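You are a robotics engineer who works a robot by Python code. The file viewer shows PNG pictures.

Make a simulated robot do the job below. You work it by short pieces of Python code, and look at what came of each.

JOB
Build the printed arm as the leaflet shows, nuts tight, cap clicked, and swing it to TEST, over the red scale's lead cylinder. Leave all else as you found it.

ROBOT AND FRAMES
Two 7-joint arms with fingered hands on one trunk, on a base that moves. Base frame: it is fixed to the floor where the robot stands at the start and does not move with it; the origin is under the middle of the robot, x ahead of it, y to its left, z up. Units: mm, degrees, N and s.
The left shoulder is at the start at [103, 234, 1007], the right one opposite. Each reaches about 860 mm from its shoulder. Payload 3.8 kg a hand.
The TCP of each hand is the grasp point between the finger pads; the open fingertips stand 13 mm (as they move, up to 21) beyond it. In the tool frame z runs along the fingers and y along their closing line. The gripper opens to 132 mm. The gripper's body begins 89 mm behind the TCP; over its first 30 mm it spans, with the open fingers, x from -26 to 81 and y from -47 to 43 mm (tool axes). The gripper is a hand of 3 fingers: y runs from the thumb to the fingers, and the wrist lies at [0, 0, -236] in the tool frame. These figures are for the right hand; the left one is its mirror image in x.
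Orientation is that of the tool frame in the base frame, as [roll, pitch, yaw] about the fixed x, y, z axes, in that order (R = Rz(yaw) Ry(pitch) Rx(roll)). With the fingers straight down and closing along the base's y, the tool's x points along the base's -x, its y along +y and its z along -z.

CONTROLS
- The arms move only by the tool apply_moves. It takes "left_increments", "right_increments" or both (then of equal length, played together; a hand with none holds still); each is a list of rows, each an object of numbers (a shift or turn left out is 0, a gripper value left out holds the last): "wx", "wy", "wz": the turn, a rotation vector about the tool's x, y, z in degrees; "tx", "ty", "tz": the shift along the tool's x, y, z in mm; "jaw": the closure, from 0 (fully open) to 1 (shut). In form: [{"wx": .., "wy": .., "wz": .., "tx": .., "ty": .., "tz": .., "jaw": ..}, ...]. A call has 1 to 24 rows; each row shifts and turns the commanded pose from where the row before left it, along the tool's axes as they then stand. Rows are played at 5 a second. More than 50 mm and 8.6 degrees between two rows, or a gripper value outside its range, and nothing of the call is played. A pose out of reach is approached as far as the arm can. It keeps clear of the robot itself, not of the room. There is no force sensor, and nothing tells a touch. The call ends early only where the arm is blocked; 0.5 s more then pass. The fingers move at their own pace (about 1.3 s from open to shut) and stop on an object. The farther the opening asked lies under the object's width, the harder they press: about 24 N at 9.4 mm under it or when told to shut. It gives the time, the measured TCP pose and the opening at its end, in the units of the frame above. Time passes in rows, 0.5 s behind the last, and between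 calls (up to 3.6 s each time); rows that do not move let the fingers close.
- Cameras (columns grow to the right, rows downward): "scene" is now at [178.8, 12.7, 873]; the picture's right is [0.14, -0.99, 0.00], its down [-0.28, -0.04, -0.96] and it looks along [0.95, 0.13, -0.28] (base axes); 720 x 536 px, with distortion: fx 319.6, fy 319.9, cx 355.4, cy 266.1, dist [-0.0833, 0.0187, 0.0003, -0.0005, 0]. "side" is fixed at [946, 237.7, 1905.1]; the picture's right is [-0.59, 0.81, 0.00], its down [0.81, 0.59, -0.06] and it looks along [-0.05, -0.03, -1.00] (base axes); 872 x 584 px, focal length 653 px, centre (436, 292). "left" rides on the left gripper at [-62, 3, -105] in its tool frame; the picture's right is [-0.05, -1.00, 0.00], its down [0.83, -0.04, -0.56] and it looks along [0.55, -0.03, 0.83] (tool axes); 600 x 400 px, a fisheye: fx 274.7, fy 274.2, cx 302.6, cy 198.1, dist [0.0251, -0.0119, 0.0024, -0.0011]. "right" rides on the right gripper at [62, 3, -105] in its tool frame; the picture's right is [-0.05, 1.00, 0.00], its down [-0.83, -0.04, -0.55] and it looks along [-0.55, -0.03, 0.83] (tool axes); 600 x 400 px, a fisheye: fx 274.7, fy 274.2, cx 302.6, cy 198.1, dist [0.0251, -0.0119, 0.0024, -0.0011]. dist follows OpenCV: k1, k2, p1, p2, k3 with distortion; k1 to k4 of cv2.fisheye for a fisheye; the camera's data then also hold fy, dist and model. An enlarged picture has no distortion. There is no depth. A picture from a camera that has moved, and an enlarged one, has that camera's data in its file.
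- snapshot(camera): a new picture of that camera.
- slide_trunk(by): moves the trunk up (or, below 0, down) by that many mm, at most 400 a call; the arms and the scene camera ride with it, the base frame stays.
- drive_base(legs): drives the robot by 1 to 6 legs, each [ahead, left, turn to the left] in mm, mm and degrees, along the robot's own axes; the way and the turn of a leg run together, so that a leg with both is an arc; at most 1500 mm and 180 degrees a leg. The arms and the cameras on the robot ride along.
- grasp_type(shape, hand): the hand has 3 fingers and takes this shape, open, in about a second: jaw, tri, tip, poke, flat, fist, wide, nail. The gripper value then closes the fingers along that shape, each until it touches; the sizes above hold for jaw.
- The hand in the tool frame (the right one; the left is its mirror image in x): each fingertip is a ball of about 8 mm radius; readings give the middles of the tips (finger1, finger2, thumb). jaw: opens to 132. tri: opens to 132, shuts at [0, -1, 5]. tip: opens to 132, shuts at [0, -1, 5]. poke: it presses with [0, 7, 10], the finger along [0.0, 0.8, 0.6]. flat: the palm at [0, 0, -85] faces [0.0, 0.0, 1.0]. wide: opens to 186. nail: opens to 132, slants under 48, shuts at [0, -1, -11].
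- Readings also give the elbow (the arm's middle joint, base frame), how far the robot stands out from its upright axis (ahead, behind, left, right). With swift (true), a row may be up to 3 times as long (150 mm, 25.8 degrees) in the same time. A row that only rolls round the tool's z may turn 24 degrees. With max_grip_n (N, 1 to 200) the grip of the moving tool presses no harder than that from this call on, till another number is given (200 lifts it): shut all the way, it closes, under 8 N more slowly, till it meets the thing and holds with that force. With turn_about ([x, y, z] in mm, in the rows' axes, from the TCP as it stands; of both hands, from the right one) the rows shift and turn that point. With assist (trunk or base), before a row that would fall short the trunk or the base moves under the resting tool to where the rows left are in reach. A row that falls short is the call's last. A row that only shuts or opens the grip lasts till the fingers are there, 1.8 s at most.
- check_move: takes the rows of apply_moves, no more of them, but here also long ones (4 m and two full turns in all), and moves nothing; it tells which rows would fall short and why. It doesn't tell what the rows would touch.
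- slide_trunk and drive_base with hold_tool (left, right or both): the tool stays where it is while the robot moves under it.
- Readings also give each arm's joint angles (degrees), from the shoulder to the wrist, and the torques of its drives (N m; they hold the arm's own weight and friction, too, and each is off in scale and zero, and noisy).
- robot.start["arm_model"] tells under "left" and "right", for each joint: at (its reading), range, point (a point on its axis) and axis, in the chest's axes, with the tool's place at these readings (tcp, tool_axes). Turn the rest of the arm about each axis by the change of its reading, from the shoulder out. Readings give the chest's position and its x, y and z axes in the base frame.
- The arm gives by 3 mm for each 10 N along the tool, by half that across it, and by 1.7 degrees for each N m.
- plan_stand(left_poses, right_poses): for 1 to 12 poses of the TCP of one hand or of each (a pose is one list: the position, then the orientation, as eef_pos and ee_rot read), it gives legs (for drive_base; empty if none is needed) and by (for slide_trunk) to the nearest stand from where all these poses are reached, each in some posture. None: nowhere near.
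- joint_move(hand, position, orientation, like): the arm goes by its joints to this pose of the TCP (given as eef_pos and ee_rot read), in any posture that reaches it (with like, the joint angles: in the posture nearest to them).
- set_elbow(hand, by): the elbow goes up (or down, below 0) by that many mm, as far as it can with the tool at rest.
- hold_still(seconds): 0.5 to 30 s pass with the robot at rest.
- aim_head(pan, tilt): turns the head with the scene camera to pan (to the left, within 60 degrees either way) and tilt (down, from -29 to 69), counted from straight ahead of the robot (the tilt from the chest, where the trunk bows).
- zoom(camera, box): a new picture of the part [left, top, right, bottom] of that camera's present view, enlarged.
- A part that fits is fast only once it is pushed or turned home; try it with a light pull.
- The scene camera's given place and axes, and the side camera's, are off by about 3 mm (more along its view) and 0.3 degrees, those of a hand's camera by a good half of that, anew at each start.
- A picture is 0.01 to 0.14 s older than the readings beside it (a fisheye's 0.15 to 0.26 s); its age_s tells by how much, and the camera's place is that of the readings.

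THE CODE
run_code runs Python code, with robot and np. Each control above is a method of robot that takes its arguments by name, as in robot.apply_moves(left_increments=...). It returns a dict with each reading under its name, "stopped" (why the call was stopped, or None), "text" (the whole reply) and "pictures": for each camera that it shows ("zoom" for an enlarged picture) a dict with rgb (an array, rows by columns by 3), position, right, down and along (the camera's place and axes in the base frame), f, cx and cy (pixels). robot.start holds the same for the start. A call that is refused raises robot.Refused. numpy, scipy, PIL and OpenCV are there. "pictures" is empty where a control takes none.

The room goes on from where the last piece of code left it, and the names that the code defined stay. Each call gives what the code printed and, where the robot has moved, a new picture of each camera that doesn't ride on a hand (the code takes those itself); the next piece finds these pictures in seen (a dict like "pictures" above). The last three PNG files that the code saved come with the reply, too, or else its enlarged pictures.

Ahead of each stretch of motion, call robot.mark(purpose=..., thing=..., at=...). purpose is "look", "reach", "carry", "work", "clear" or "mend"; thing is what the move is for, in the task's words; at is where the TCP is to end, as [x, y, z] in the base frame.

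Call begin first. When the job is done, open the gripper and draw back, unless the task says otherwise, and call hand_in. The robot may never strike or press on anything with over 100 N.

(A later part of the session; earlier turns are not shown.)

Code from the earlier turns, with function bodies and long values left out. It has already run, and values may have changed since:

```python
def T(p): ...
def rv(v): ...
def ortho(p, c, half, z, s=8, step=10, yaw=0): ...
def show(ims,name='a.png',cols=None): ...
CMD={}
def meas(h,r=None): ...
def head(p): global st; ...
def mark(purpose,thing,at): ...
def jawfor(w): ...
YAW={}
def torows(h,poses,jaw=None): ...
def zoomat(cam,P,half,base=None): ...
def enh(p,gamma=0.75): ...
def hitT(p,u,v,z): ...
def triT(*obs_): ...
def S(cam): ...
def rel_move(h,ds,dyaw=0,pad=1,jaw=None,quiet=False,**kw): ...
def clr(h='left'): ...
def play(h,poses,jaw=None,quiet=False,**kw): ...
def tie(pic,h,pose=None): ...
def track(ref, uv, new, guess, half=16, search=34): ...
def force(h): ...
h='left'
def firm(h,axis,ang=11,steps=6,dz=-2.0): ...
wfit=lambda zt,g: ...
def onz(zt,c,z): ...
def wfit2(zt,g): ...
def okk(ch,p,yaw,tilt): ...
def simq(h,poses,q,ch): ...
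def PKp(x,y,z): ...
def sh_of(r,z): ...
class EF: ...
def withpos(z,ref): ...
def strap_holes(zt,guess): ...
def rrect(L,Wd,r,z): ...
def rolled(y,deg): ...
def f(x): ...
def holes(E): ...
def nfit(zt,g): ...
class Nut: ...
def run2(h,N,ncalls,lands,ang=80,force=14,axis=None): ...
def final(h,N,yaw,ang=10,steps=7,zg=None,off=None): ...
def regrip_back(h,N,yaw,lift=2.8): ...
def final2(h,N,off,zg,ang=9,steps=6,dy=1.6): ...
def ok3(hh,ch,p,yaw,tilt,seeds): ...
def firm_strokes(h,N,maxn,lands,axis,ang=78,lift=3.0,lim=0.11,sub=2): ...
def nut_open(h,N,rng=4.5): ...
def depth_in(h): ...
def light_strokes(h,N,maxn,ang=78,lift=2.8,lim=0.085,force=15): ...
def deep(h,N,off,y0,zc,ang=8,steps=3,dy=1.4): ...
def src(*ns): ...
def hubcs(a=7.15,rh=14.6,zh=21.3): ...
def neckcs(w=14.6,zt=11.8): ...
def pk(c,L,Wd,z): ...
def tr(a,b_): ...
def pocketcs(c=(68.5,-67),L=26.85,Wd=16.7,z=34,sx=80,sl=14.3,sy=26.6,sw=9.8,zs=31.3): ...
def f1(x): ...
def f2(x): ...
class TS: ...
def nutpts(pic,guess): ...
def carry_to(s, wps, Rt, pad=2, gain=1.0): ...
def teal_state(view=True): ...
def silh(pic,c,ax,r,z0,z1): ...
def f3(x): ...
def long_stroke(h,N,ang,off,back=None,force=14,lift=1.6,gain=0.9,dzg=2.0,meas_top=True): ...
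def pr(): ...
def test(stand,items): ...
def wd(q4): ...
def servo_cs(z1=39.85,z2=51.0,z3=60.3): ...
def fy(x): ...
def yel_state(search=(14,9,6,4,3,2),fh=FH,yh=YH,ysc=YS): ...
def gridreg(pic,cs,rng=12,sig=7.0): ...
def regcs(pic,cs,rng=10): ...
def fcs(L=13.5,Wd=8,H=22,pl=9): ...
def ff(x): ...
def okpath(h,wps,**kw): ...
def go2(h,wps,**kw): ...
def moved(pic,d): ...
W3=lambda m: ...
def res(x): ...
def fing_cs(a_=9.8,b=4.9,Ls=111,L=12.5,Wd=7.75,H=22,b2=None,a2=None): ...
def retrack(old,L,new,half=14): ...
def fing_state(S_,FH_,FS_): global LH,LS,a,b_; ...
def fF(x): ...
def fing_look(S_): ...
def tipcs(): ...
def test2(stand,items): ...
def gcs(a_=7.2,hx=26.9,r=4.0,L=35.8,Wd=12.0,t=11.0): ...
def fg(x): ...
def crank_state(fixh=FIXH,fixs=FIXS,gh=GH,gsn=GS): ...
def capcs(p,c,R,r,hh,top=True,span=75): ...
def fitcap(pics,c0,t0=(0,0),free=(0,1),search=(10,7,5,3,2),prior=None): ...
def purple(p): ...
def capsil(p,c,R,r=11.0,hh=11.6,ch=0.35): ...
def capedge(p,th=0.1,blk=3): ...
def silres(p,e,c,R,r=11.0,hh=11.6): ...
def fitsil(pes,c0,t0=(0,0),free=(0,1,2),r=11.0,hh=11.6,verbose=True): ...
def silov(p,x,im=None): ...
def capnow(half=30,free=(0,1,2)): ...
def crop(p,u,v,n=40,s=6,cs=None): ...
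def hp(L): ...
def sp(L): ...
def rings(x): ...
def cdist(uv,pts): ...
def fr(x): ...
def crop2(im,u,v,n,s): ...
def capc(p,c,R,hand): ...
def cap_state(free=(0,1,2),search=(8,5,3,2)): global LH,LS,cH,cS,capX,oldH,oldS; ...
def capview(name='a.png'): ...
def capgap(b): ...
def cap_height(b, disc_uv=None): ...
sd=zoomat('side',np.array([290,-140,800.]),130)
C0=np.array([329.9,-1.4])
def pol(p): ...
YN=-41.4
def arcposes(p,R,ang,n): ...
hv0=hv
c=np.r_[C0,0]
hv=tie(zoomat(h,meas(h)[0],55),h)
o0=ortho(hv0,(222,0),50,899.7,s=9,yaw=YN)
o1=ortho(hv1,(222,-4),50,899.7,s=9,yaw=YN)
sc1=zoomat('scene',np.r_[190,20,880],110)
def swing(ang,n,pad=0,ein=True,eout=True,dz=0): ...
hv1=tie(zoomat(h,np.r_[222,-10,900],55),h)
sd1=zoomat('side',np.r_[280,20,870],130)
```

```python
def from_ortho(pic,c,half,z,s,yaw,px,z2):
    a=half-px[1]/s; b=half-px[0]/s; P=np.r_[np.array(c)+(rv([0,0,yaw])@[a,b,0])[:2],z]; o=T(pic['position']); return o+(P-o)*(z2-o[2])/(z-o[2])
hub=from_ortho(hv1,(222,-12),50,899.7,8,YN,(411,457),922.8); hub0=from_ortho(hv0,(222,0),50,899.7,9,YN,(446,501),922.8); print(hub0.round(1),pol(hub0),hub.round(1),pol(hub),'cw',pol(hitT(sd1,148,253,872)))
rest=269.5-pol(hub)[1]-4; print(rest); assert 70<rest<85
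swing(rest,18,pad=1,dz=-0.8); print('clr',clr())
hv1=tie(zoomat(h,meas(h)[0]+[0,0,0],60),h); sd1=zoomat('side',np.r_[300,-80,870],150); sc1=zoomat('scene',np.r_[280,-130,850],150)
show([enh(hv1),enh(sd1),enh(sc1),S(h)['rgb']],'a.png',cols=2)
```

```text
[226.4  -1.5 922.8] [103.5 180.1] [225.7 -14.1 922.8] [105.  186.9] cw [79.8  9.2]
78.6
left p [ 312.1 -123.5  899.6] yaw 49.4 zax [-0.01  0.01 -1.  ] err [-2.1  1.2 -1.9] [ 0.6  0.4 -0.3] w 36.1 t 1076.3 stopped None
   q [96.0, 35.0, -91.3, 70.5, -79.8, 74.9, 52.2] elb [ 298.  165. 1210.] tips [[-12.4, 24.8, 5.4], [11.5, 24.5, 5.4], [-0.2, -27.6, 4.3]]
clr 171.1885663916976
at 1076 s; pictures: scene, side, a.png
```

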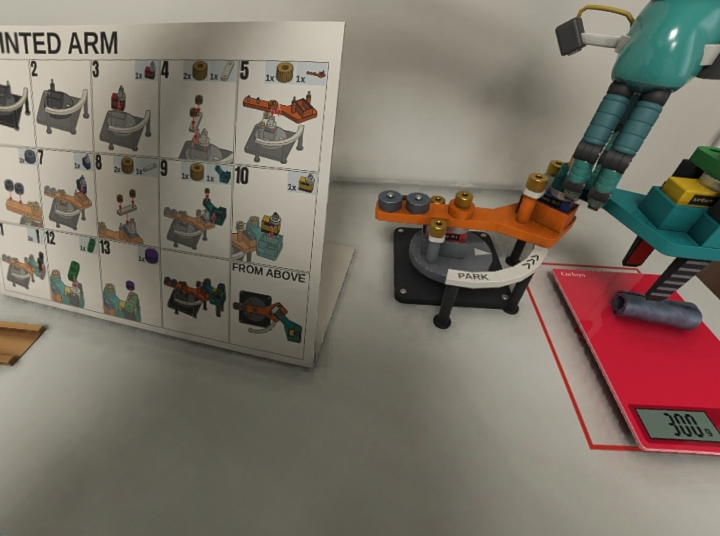

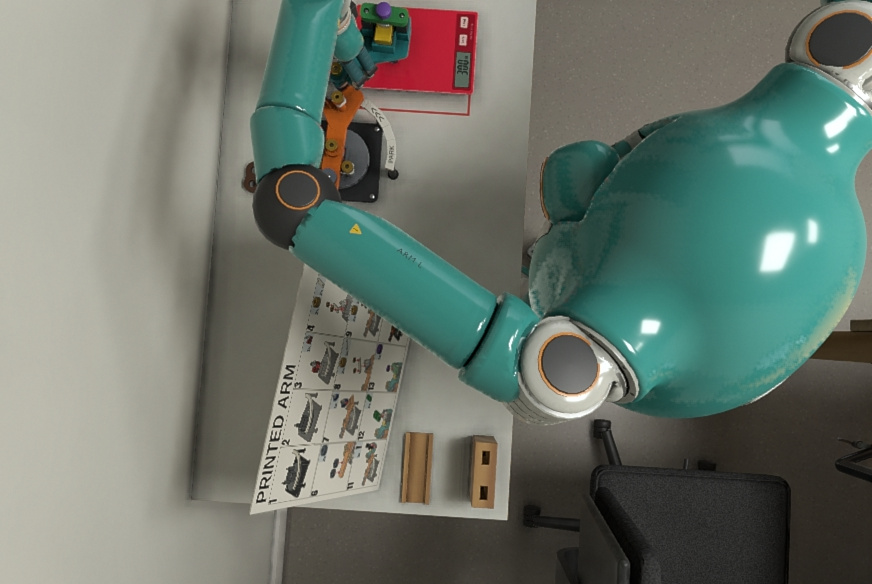

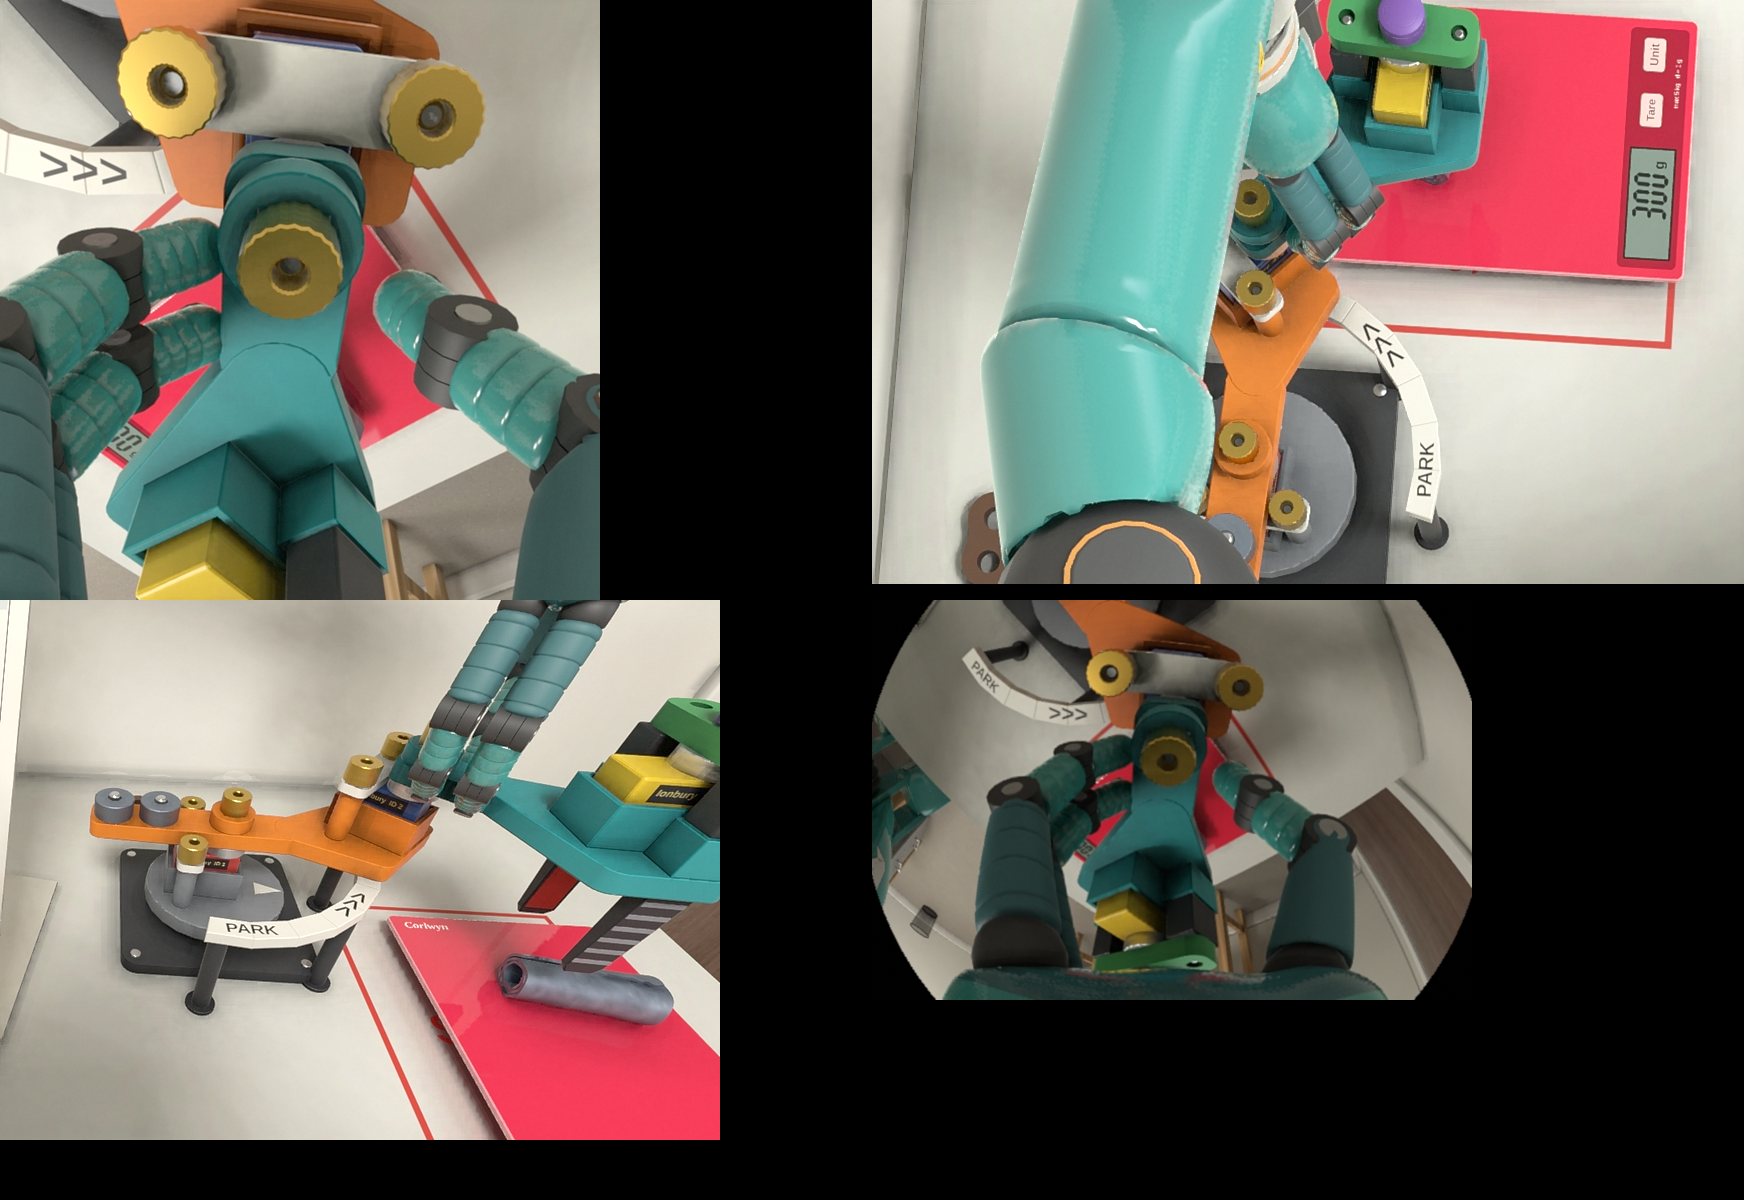

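```python
def ang(a,b): d=np.array(b[:2])-a[:2]; return round(float(np.degrees(np.arctan2(d[1],d[0]))%360),1)
hn=hitT(sd1,366,440,872); bn=hitT(sd1,379,198,922.8); cw=hitT(sd1,356,538,872); cp=hitT(sd1,529,20,967)
print(hn.round(1),bn.round(1),cw.round(1),cp.round(1),'dir hub->blue',ang(hn,bn),'cw->hub',ang(cw,hn),'C0->blue',pol(bn),'cap',pol(cp))
print('hand cam',pol(hitT(hv1,290,271,922.8)),'tri',triT((sd1,(366,440)),(sc1,(237,196))),triT((sd1,(356,538)),(sc1,(160,200))))
pk=hitT(sd1,554,469,833); print('PARK mid',pk.round(1),pol(pk))
s_=[hitT(sd,209,471,768),hitT(sd,473,488,768)]; print('base edge',ang(s_[0],s_[1]),s_)
z1=zoomat('scene',np.r_[330,-30,790],70); show([ortho(z1,C0,70,781,s=6),enh(z1)],'a.png')
```

```text
[329.7  -0.1 872. ] [ 323.3 -106.2  922.8] [331.   50.7 872. ] [ 251.4 -178.3  967. ] dir hub->blue 266.5 cw->hub 268.5 C0->blue [105.  266.4] cap [193.5 246.1]
hand cam [104.2 266.7] tri (array([330.69,  -1.26, 866.8 ]), array([0.26, 0.26])) (array([333.22,  48.69, 859.69]), array([0.74, 0.74]))
PARK mid [236.3  -1.9 833. ] [ 93.6 180.3]
base edge 180.0 [array([391.47, -62.3 , 768.  ]), array([270.77, -62.37, 768.  ])]
at 1076 s; pictures: a.png
```

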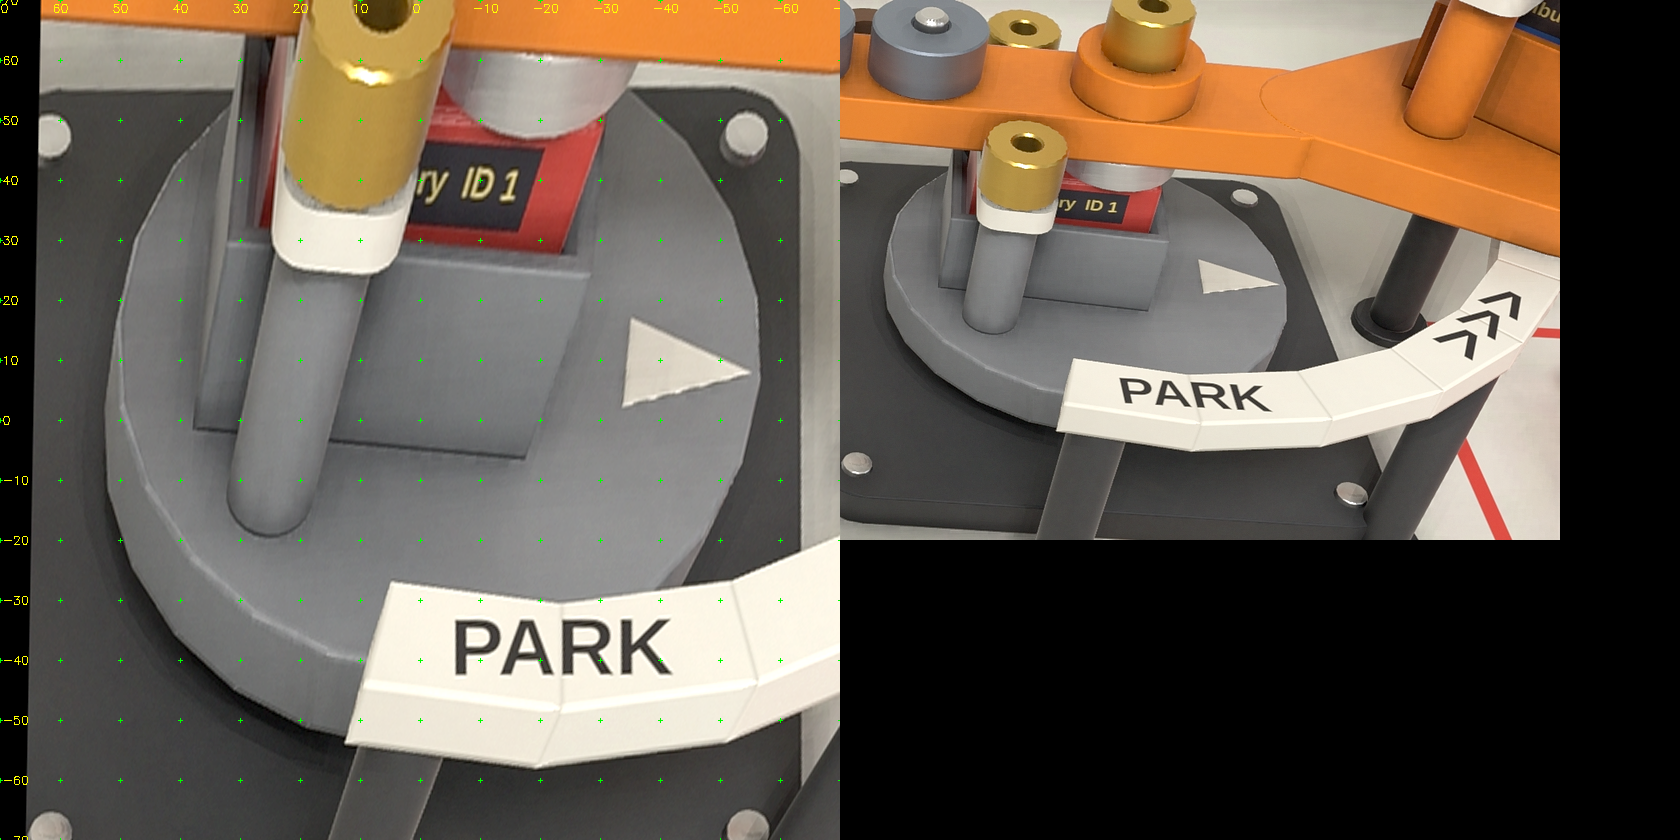

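```python
swing(4.0,4,pad=1)
def angles():
    z1=zoomat('scene',np.r_[330,-30,790],70); sd=zoomat('side',np.r_[300,-80,870],150); hv=tie(zoomat(h,meas(h)[0],60),h)
    show([ortho(z1,C0,70,781,s=6),enh(sd)],'a.png'); return z1,sd,hv
z1,sd1,hv2=angles()
u_,c_=track(hv1,(290,271),hv2,np.array([290,271.]),25,40); print('blue nut',pol(hitT(hv2,*u_,922.8)),c_)
```

```text
left p [ 321.8 -123.4  901.2] yaw 53.6 zax [-0.  0. -1.] err [-1.   2.1 -0.3] [ 0.2  0.2 -0.1] w 34.8 t 1077.8 stopped None
   q [95.9, 35.2, -91.3, 69.4, -79.6, 74.7, 55.0] elb [ 298.  167. 1210.] tips [[-12.1, 26.3, 4.6], [11.5, 24.5, 5.4], [-0.2, -27.6, 4.3]]
blue nut [103.9 271.1] 0.9831315279006958
at 1078 s; pictures: scene, side, a.png
```

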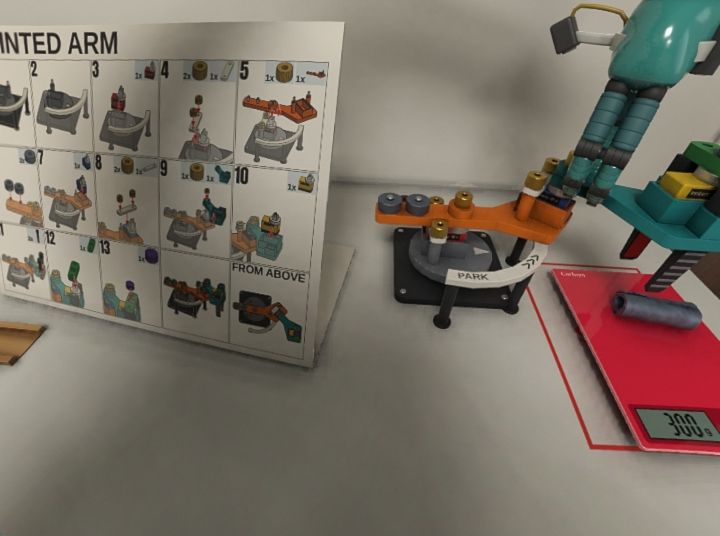

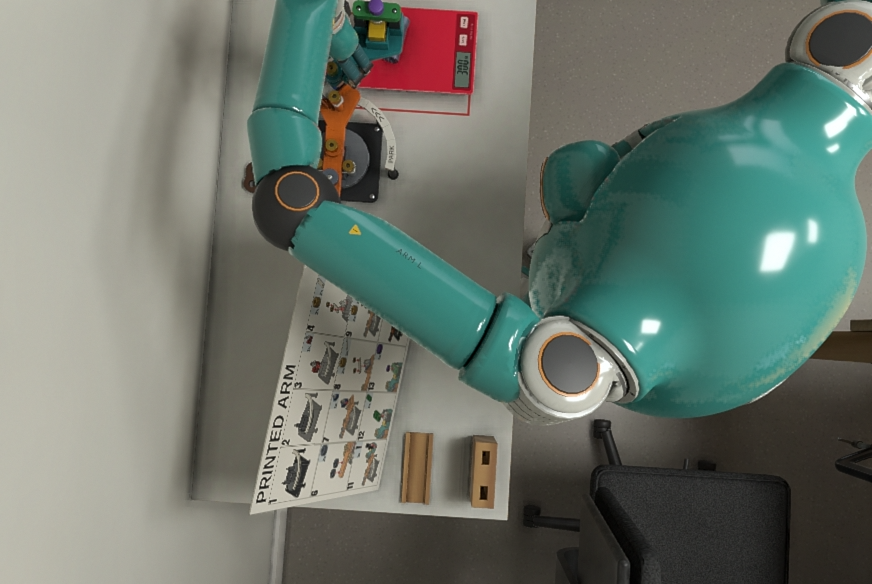

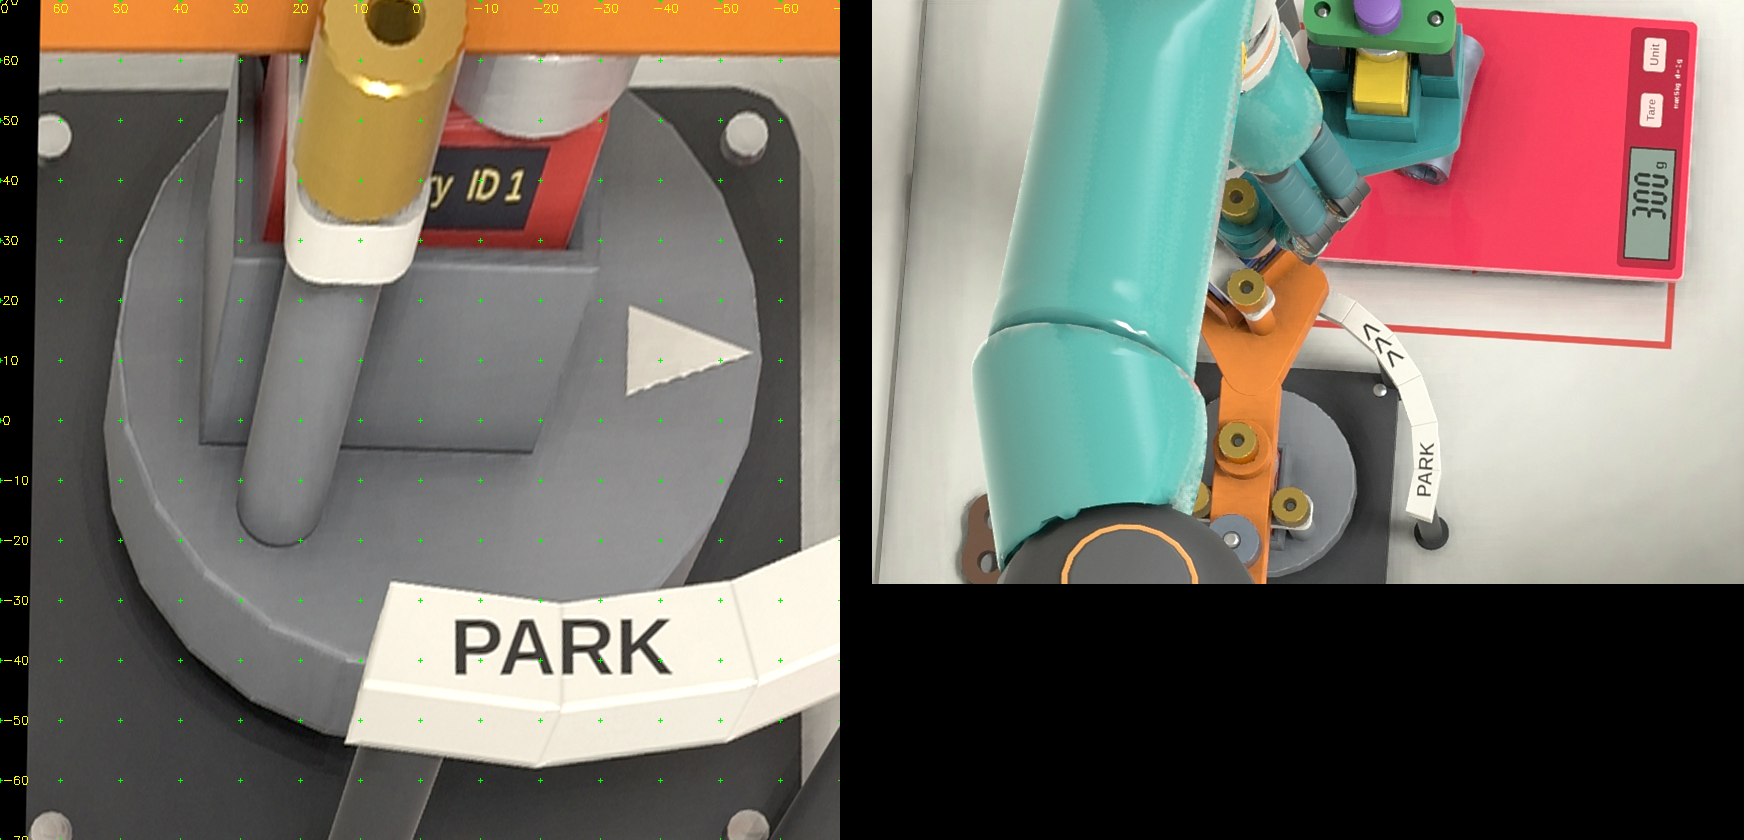

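```python
END=np.array([165,55,1015.])
mark('clear','printed arm',END)
p,R=CMD[h]; d=R@np.array([0,2.0,0]); y0=YAW[h]
rel_move(h,[(d[0],d[1],0),(d[0]*0.5,d[1]*0.5,4),(0,0,14),(0,0,24)],pad=0,jaw=[jawfor(54)],quiet=True)
p=CMD[h][0]
go2(h,[(p+[0,4,48],y0,(0,0)),(np.array([285,-70,1018.]),y0-14,(0,0)),(END,10,(0,0))],vmax=38,jaw=[None,None,None,0.0],pad=2)
head(np.array([300,-90,850.]))
sd=zoomat('side',np.r_[300,-80,870],165); sc=zoomat('scene',np.r_[295,-85,860],170)
show([enh(sd),enh(sc)],'a.png')
```

```text
9 every row is in reach
left p [ 166.    56.3 1014.7] yaw 10.0 zax [ 0. -0. -1.] err [ 1.   1.3 -0.3] [-0. -0.  0.] w 130.9 t 1081.5 stopped None
   q [105.1, 63.6, -82.7, 131.9, -76.2, 78.9, 48.0] elb [ 325.  306. 1300.] tips [[-11.6, 74.1, 4.3], [11.9, 74.3, 5.0], [0.4, -74.8, 4.0]]
head [17.6, 35.3]
at 1083 s; pictures: scene, side, a.png
```

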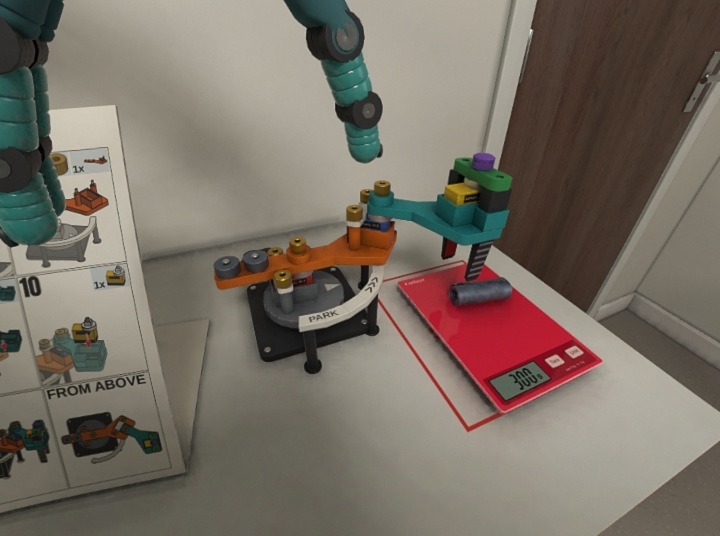

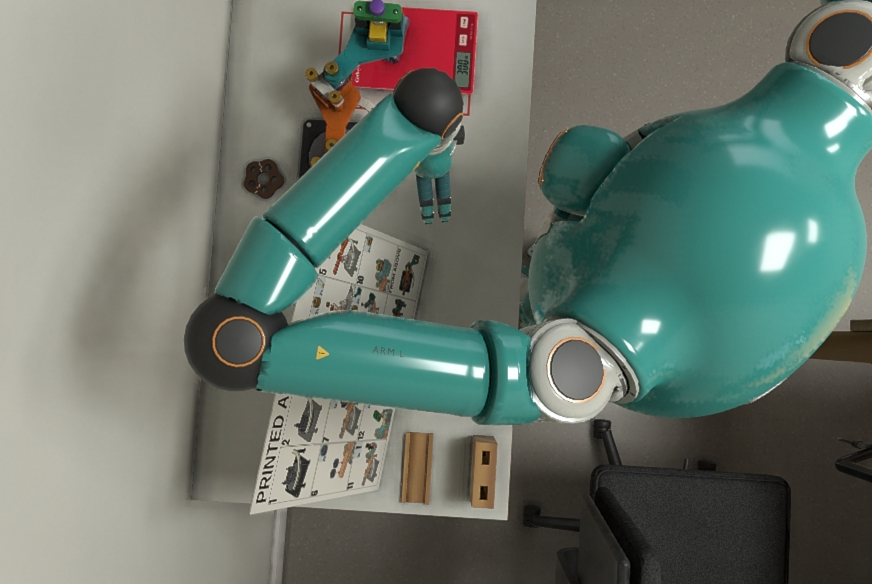

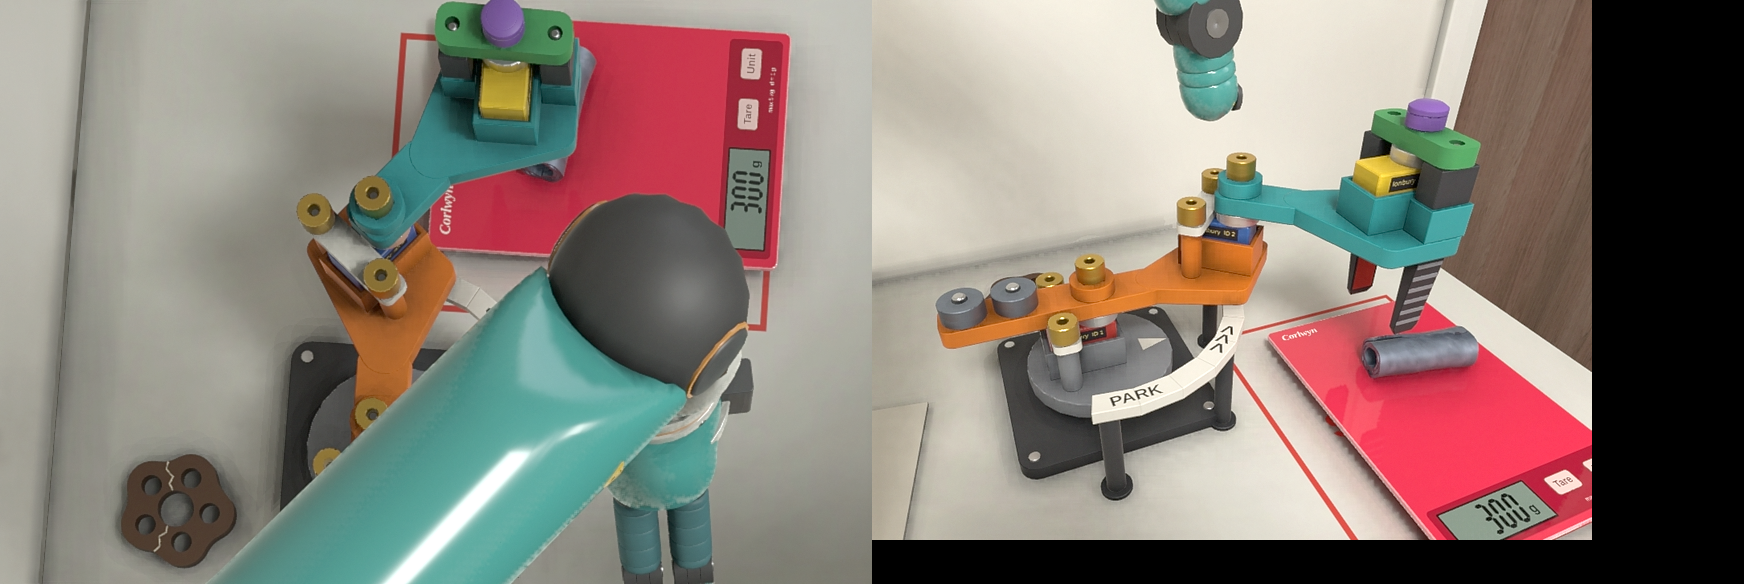

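```python
ims=[enh(zoomat('scene',np.array(p,float),r)) for p,r in [((330,30,835),62),((325,-100,885),55),((262,-182,925),58),((255,-195,815),62)]]
show(ims,'a.png',cols=2)
hn=hitT(sd,372,413,868); bn=hitT(sd,372,194,922.8); cp=hitT(sd,503,18,967); print('dir',ang(hn,bn),pol(bn),'gripper',cp.round(1),pol(cp))
s0=np.asarray(robot.start['pictures']['side']['rgb']); s1=np.asarray(S('side')['rgb']); show([s0,s1],'b.png')
```

```text
dir 269.5 [104.3 270. ] gripper [ 261.  -185.3  967. ] [196.3 249.5]
at 1083 s; pictures: a.png, b.png
```

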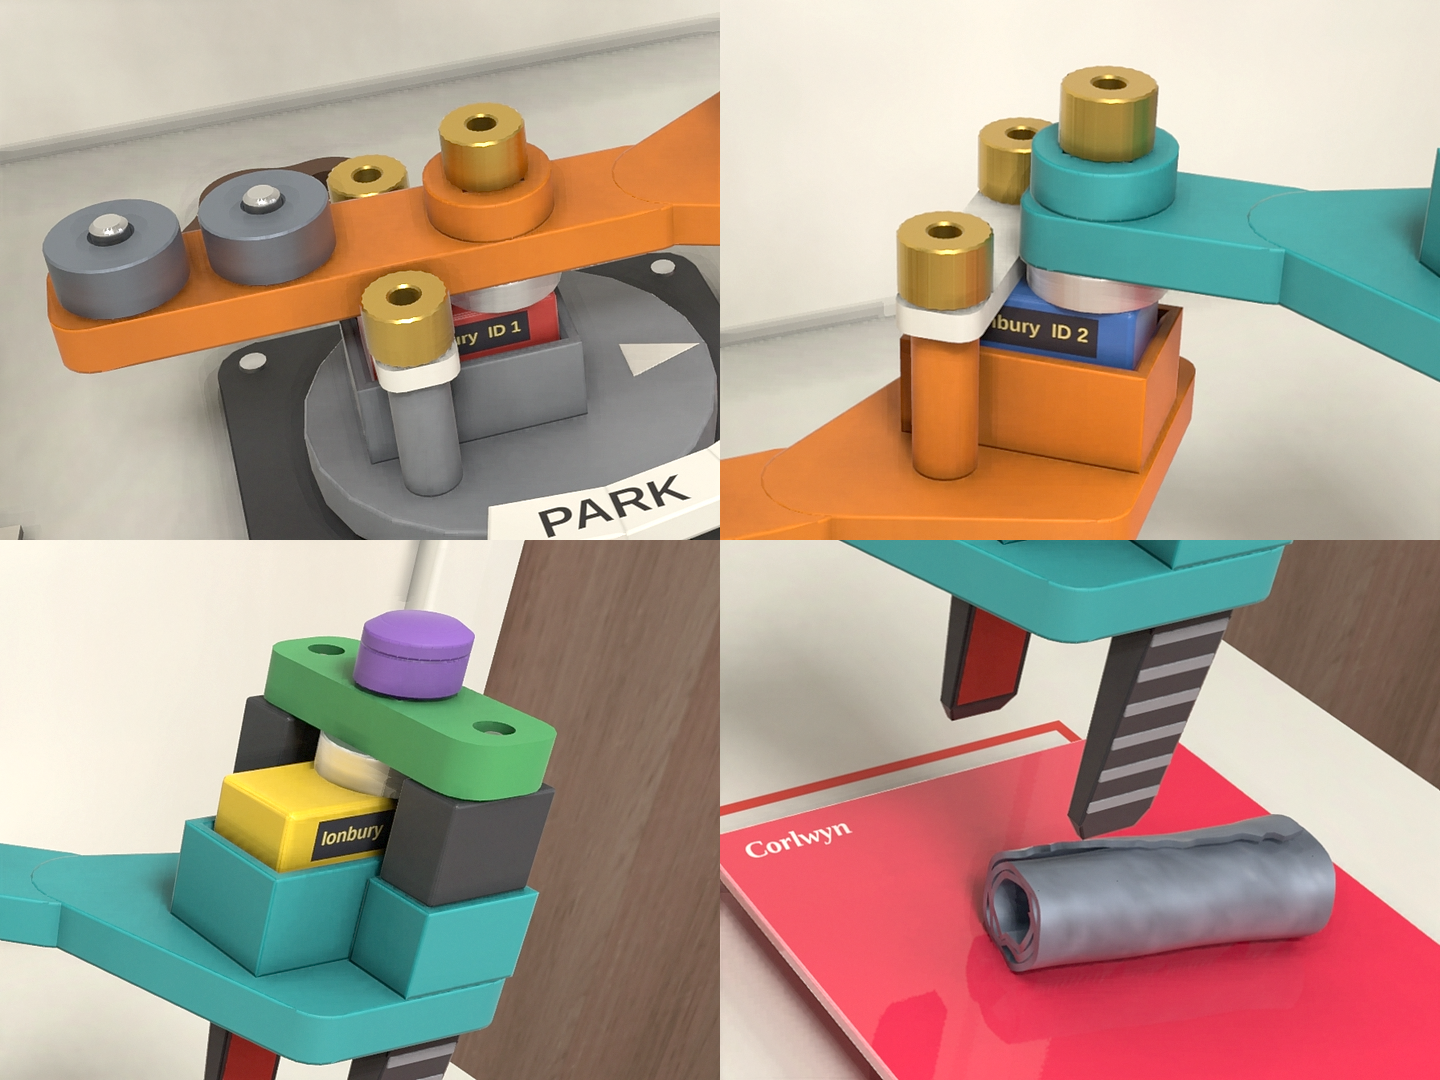

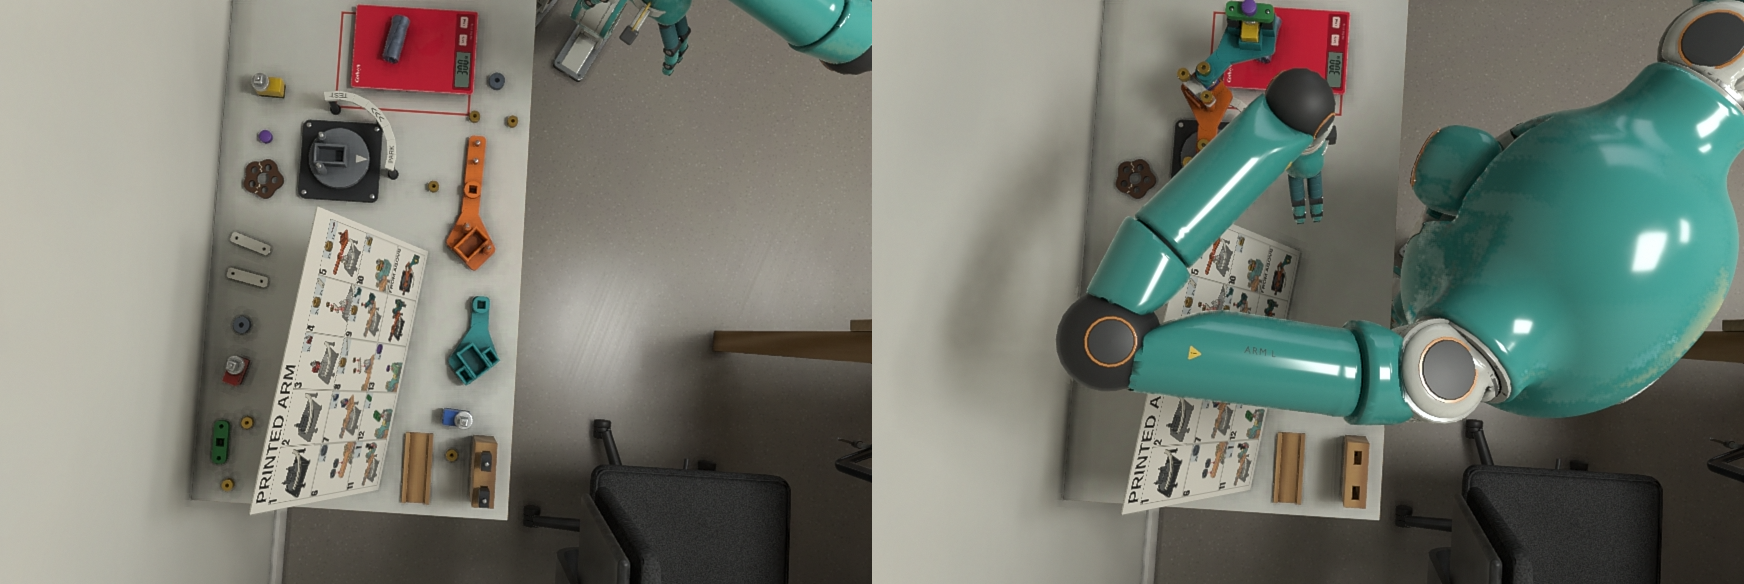

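Request:
hand_in()

```text
Handed in.
```

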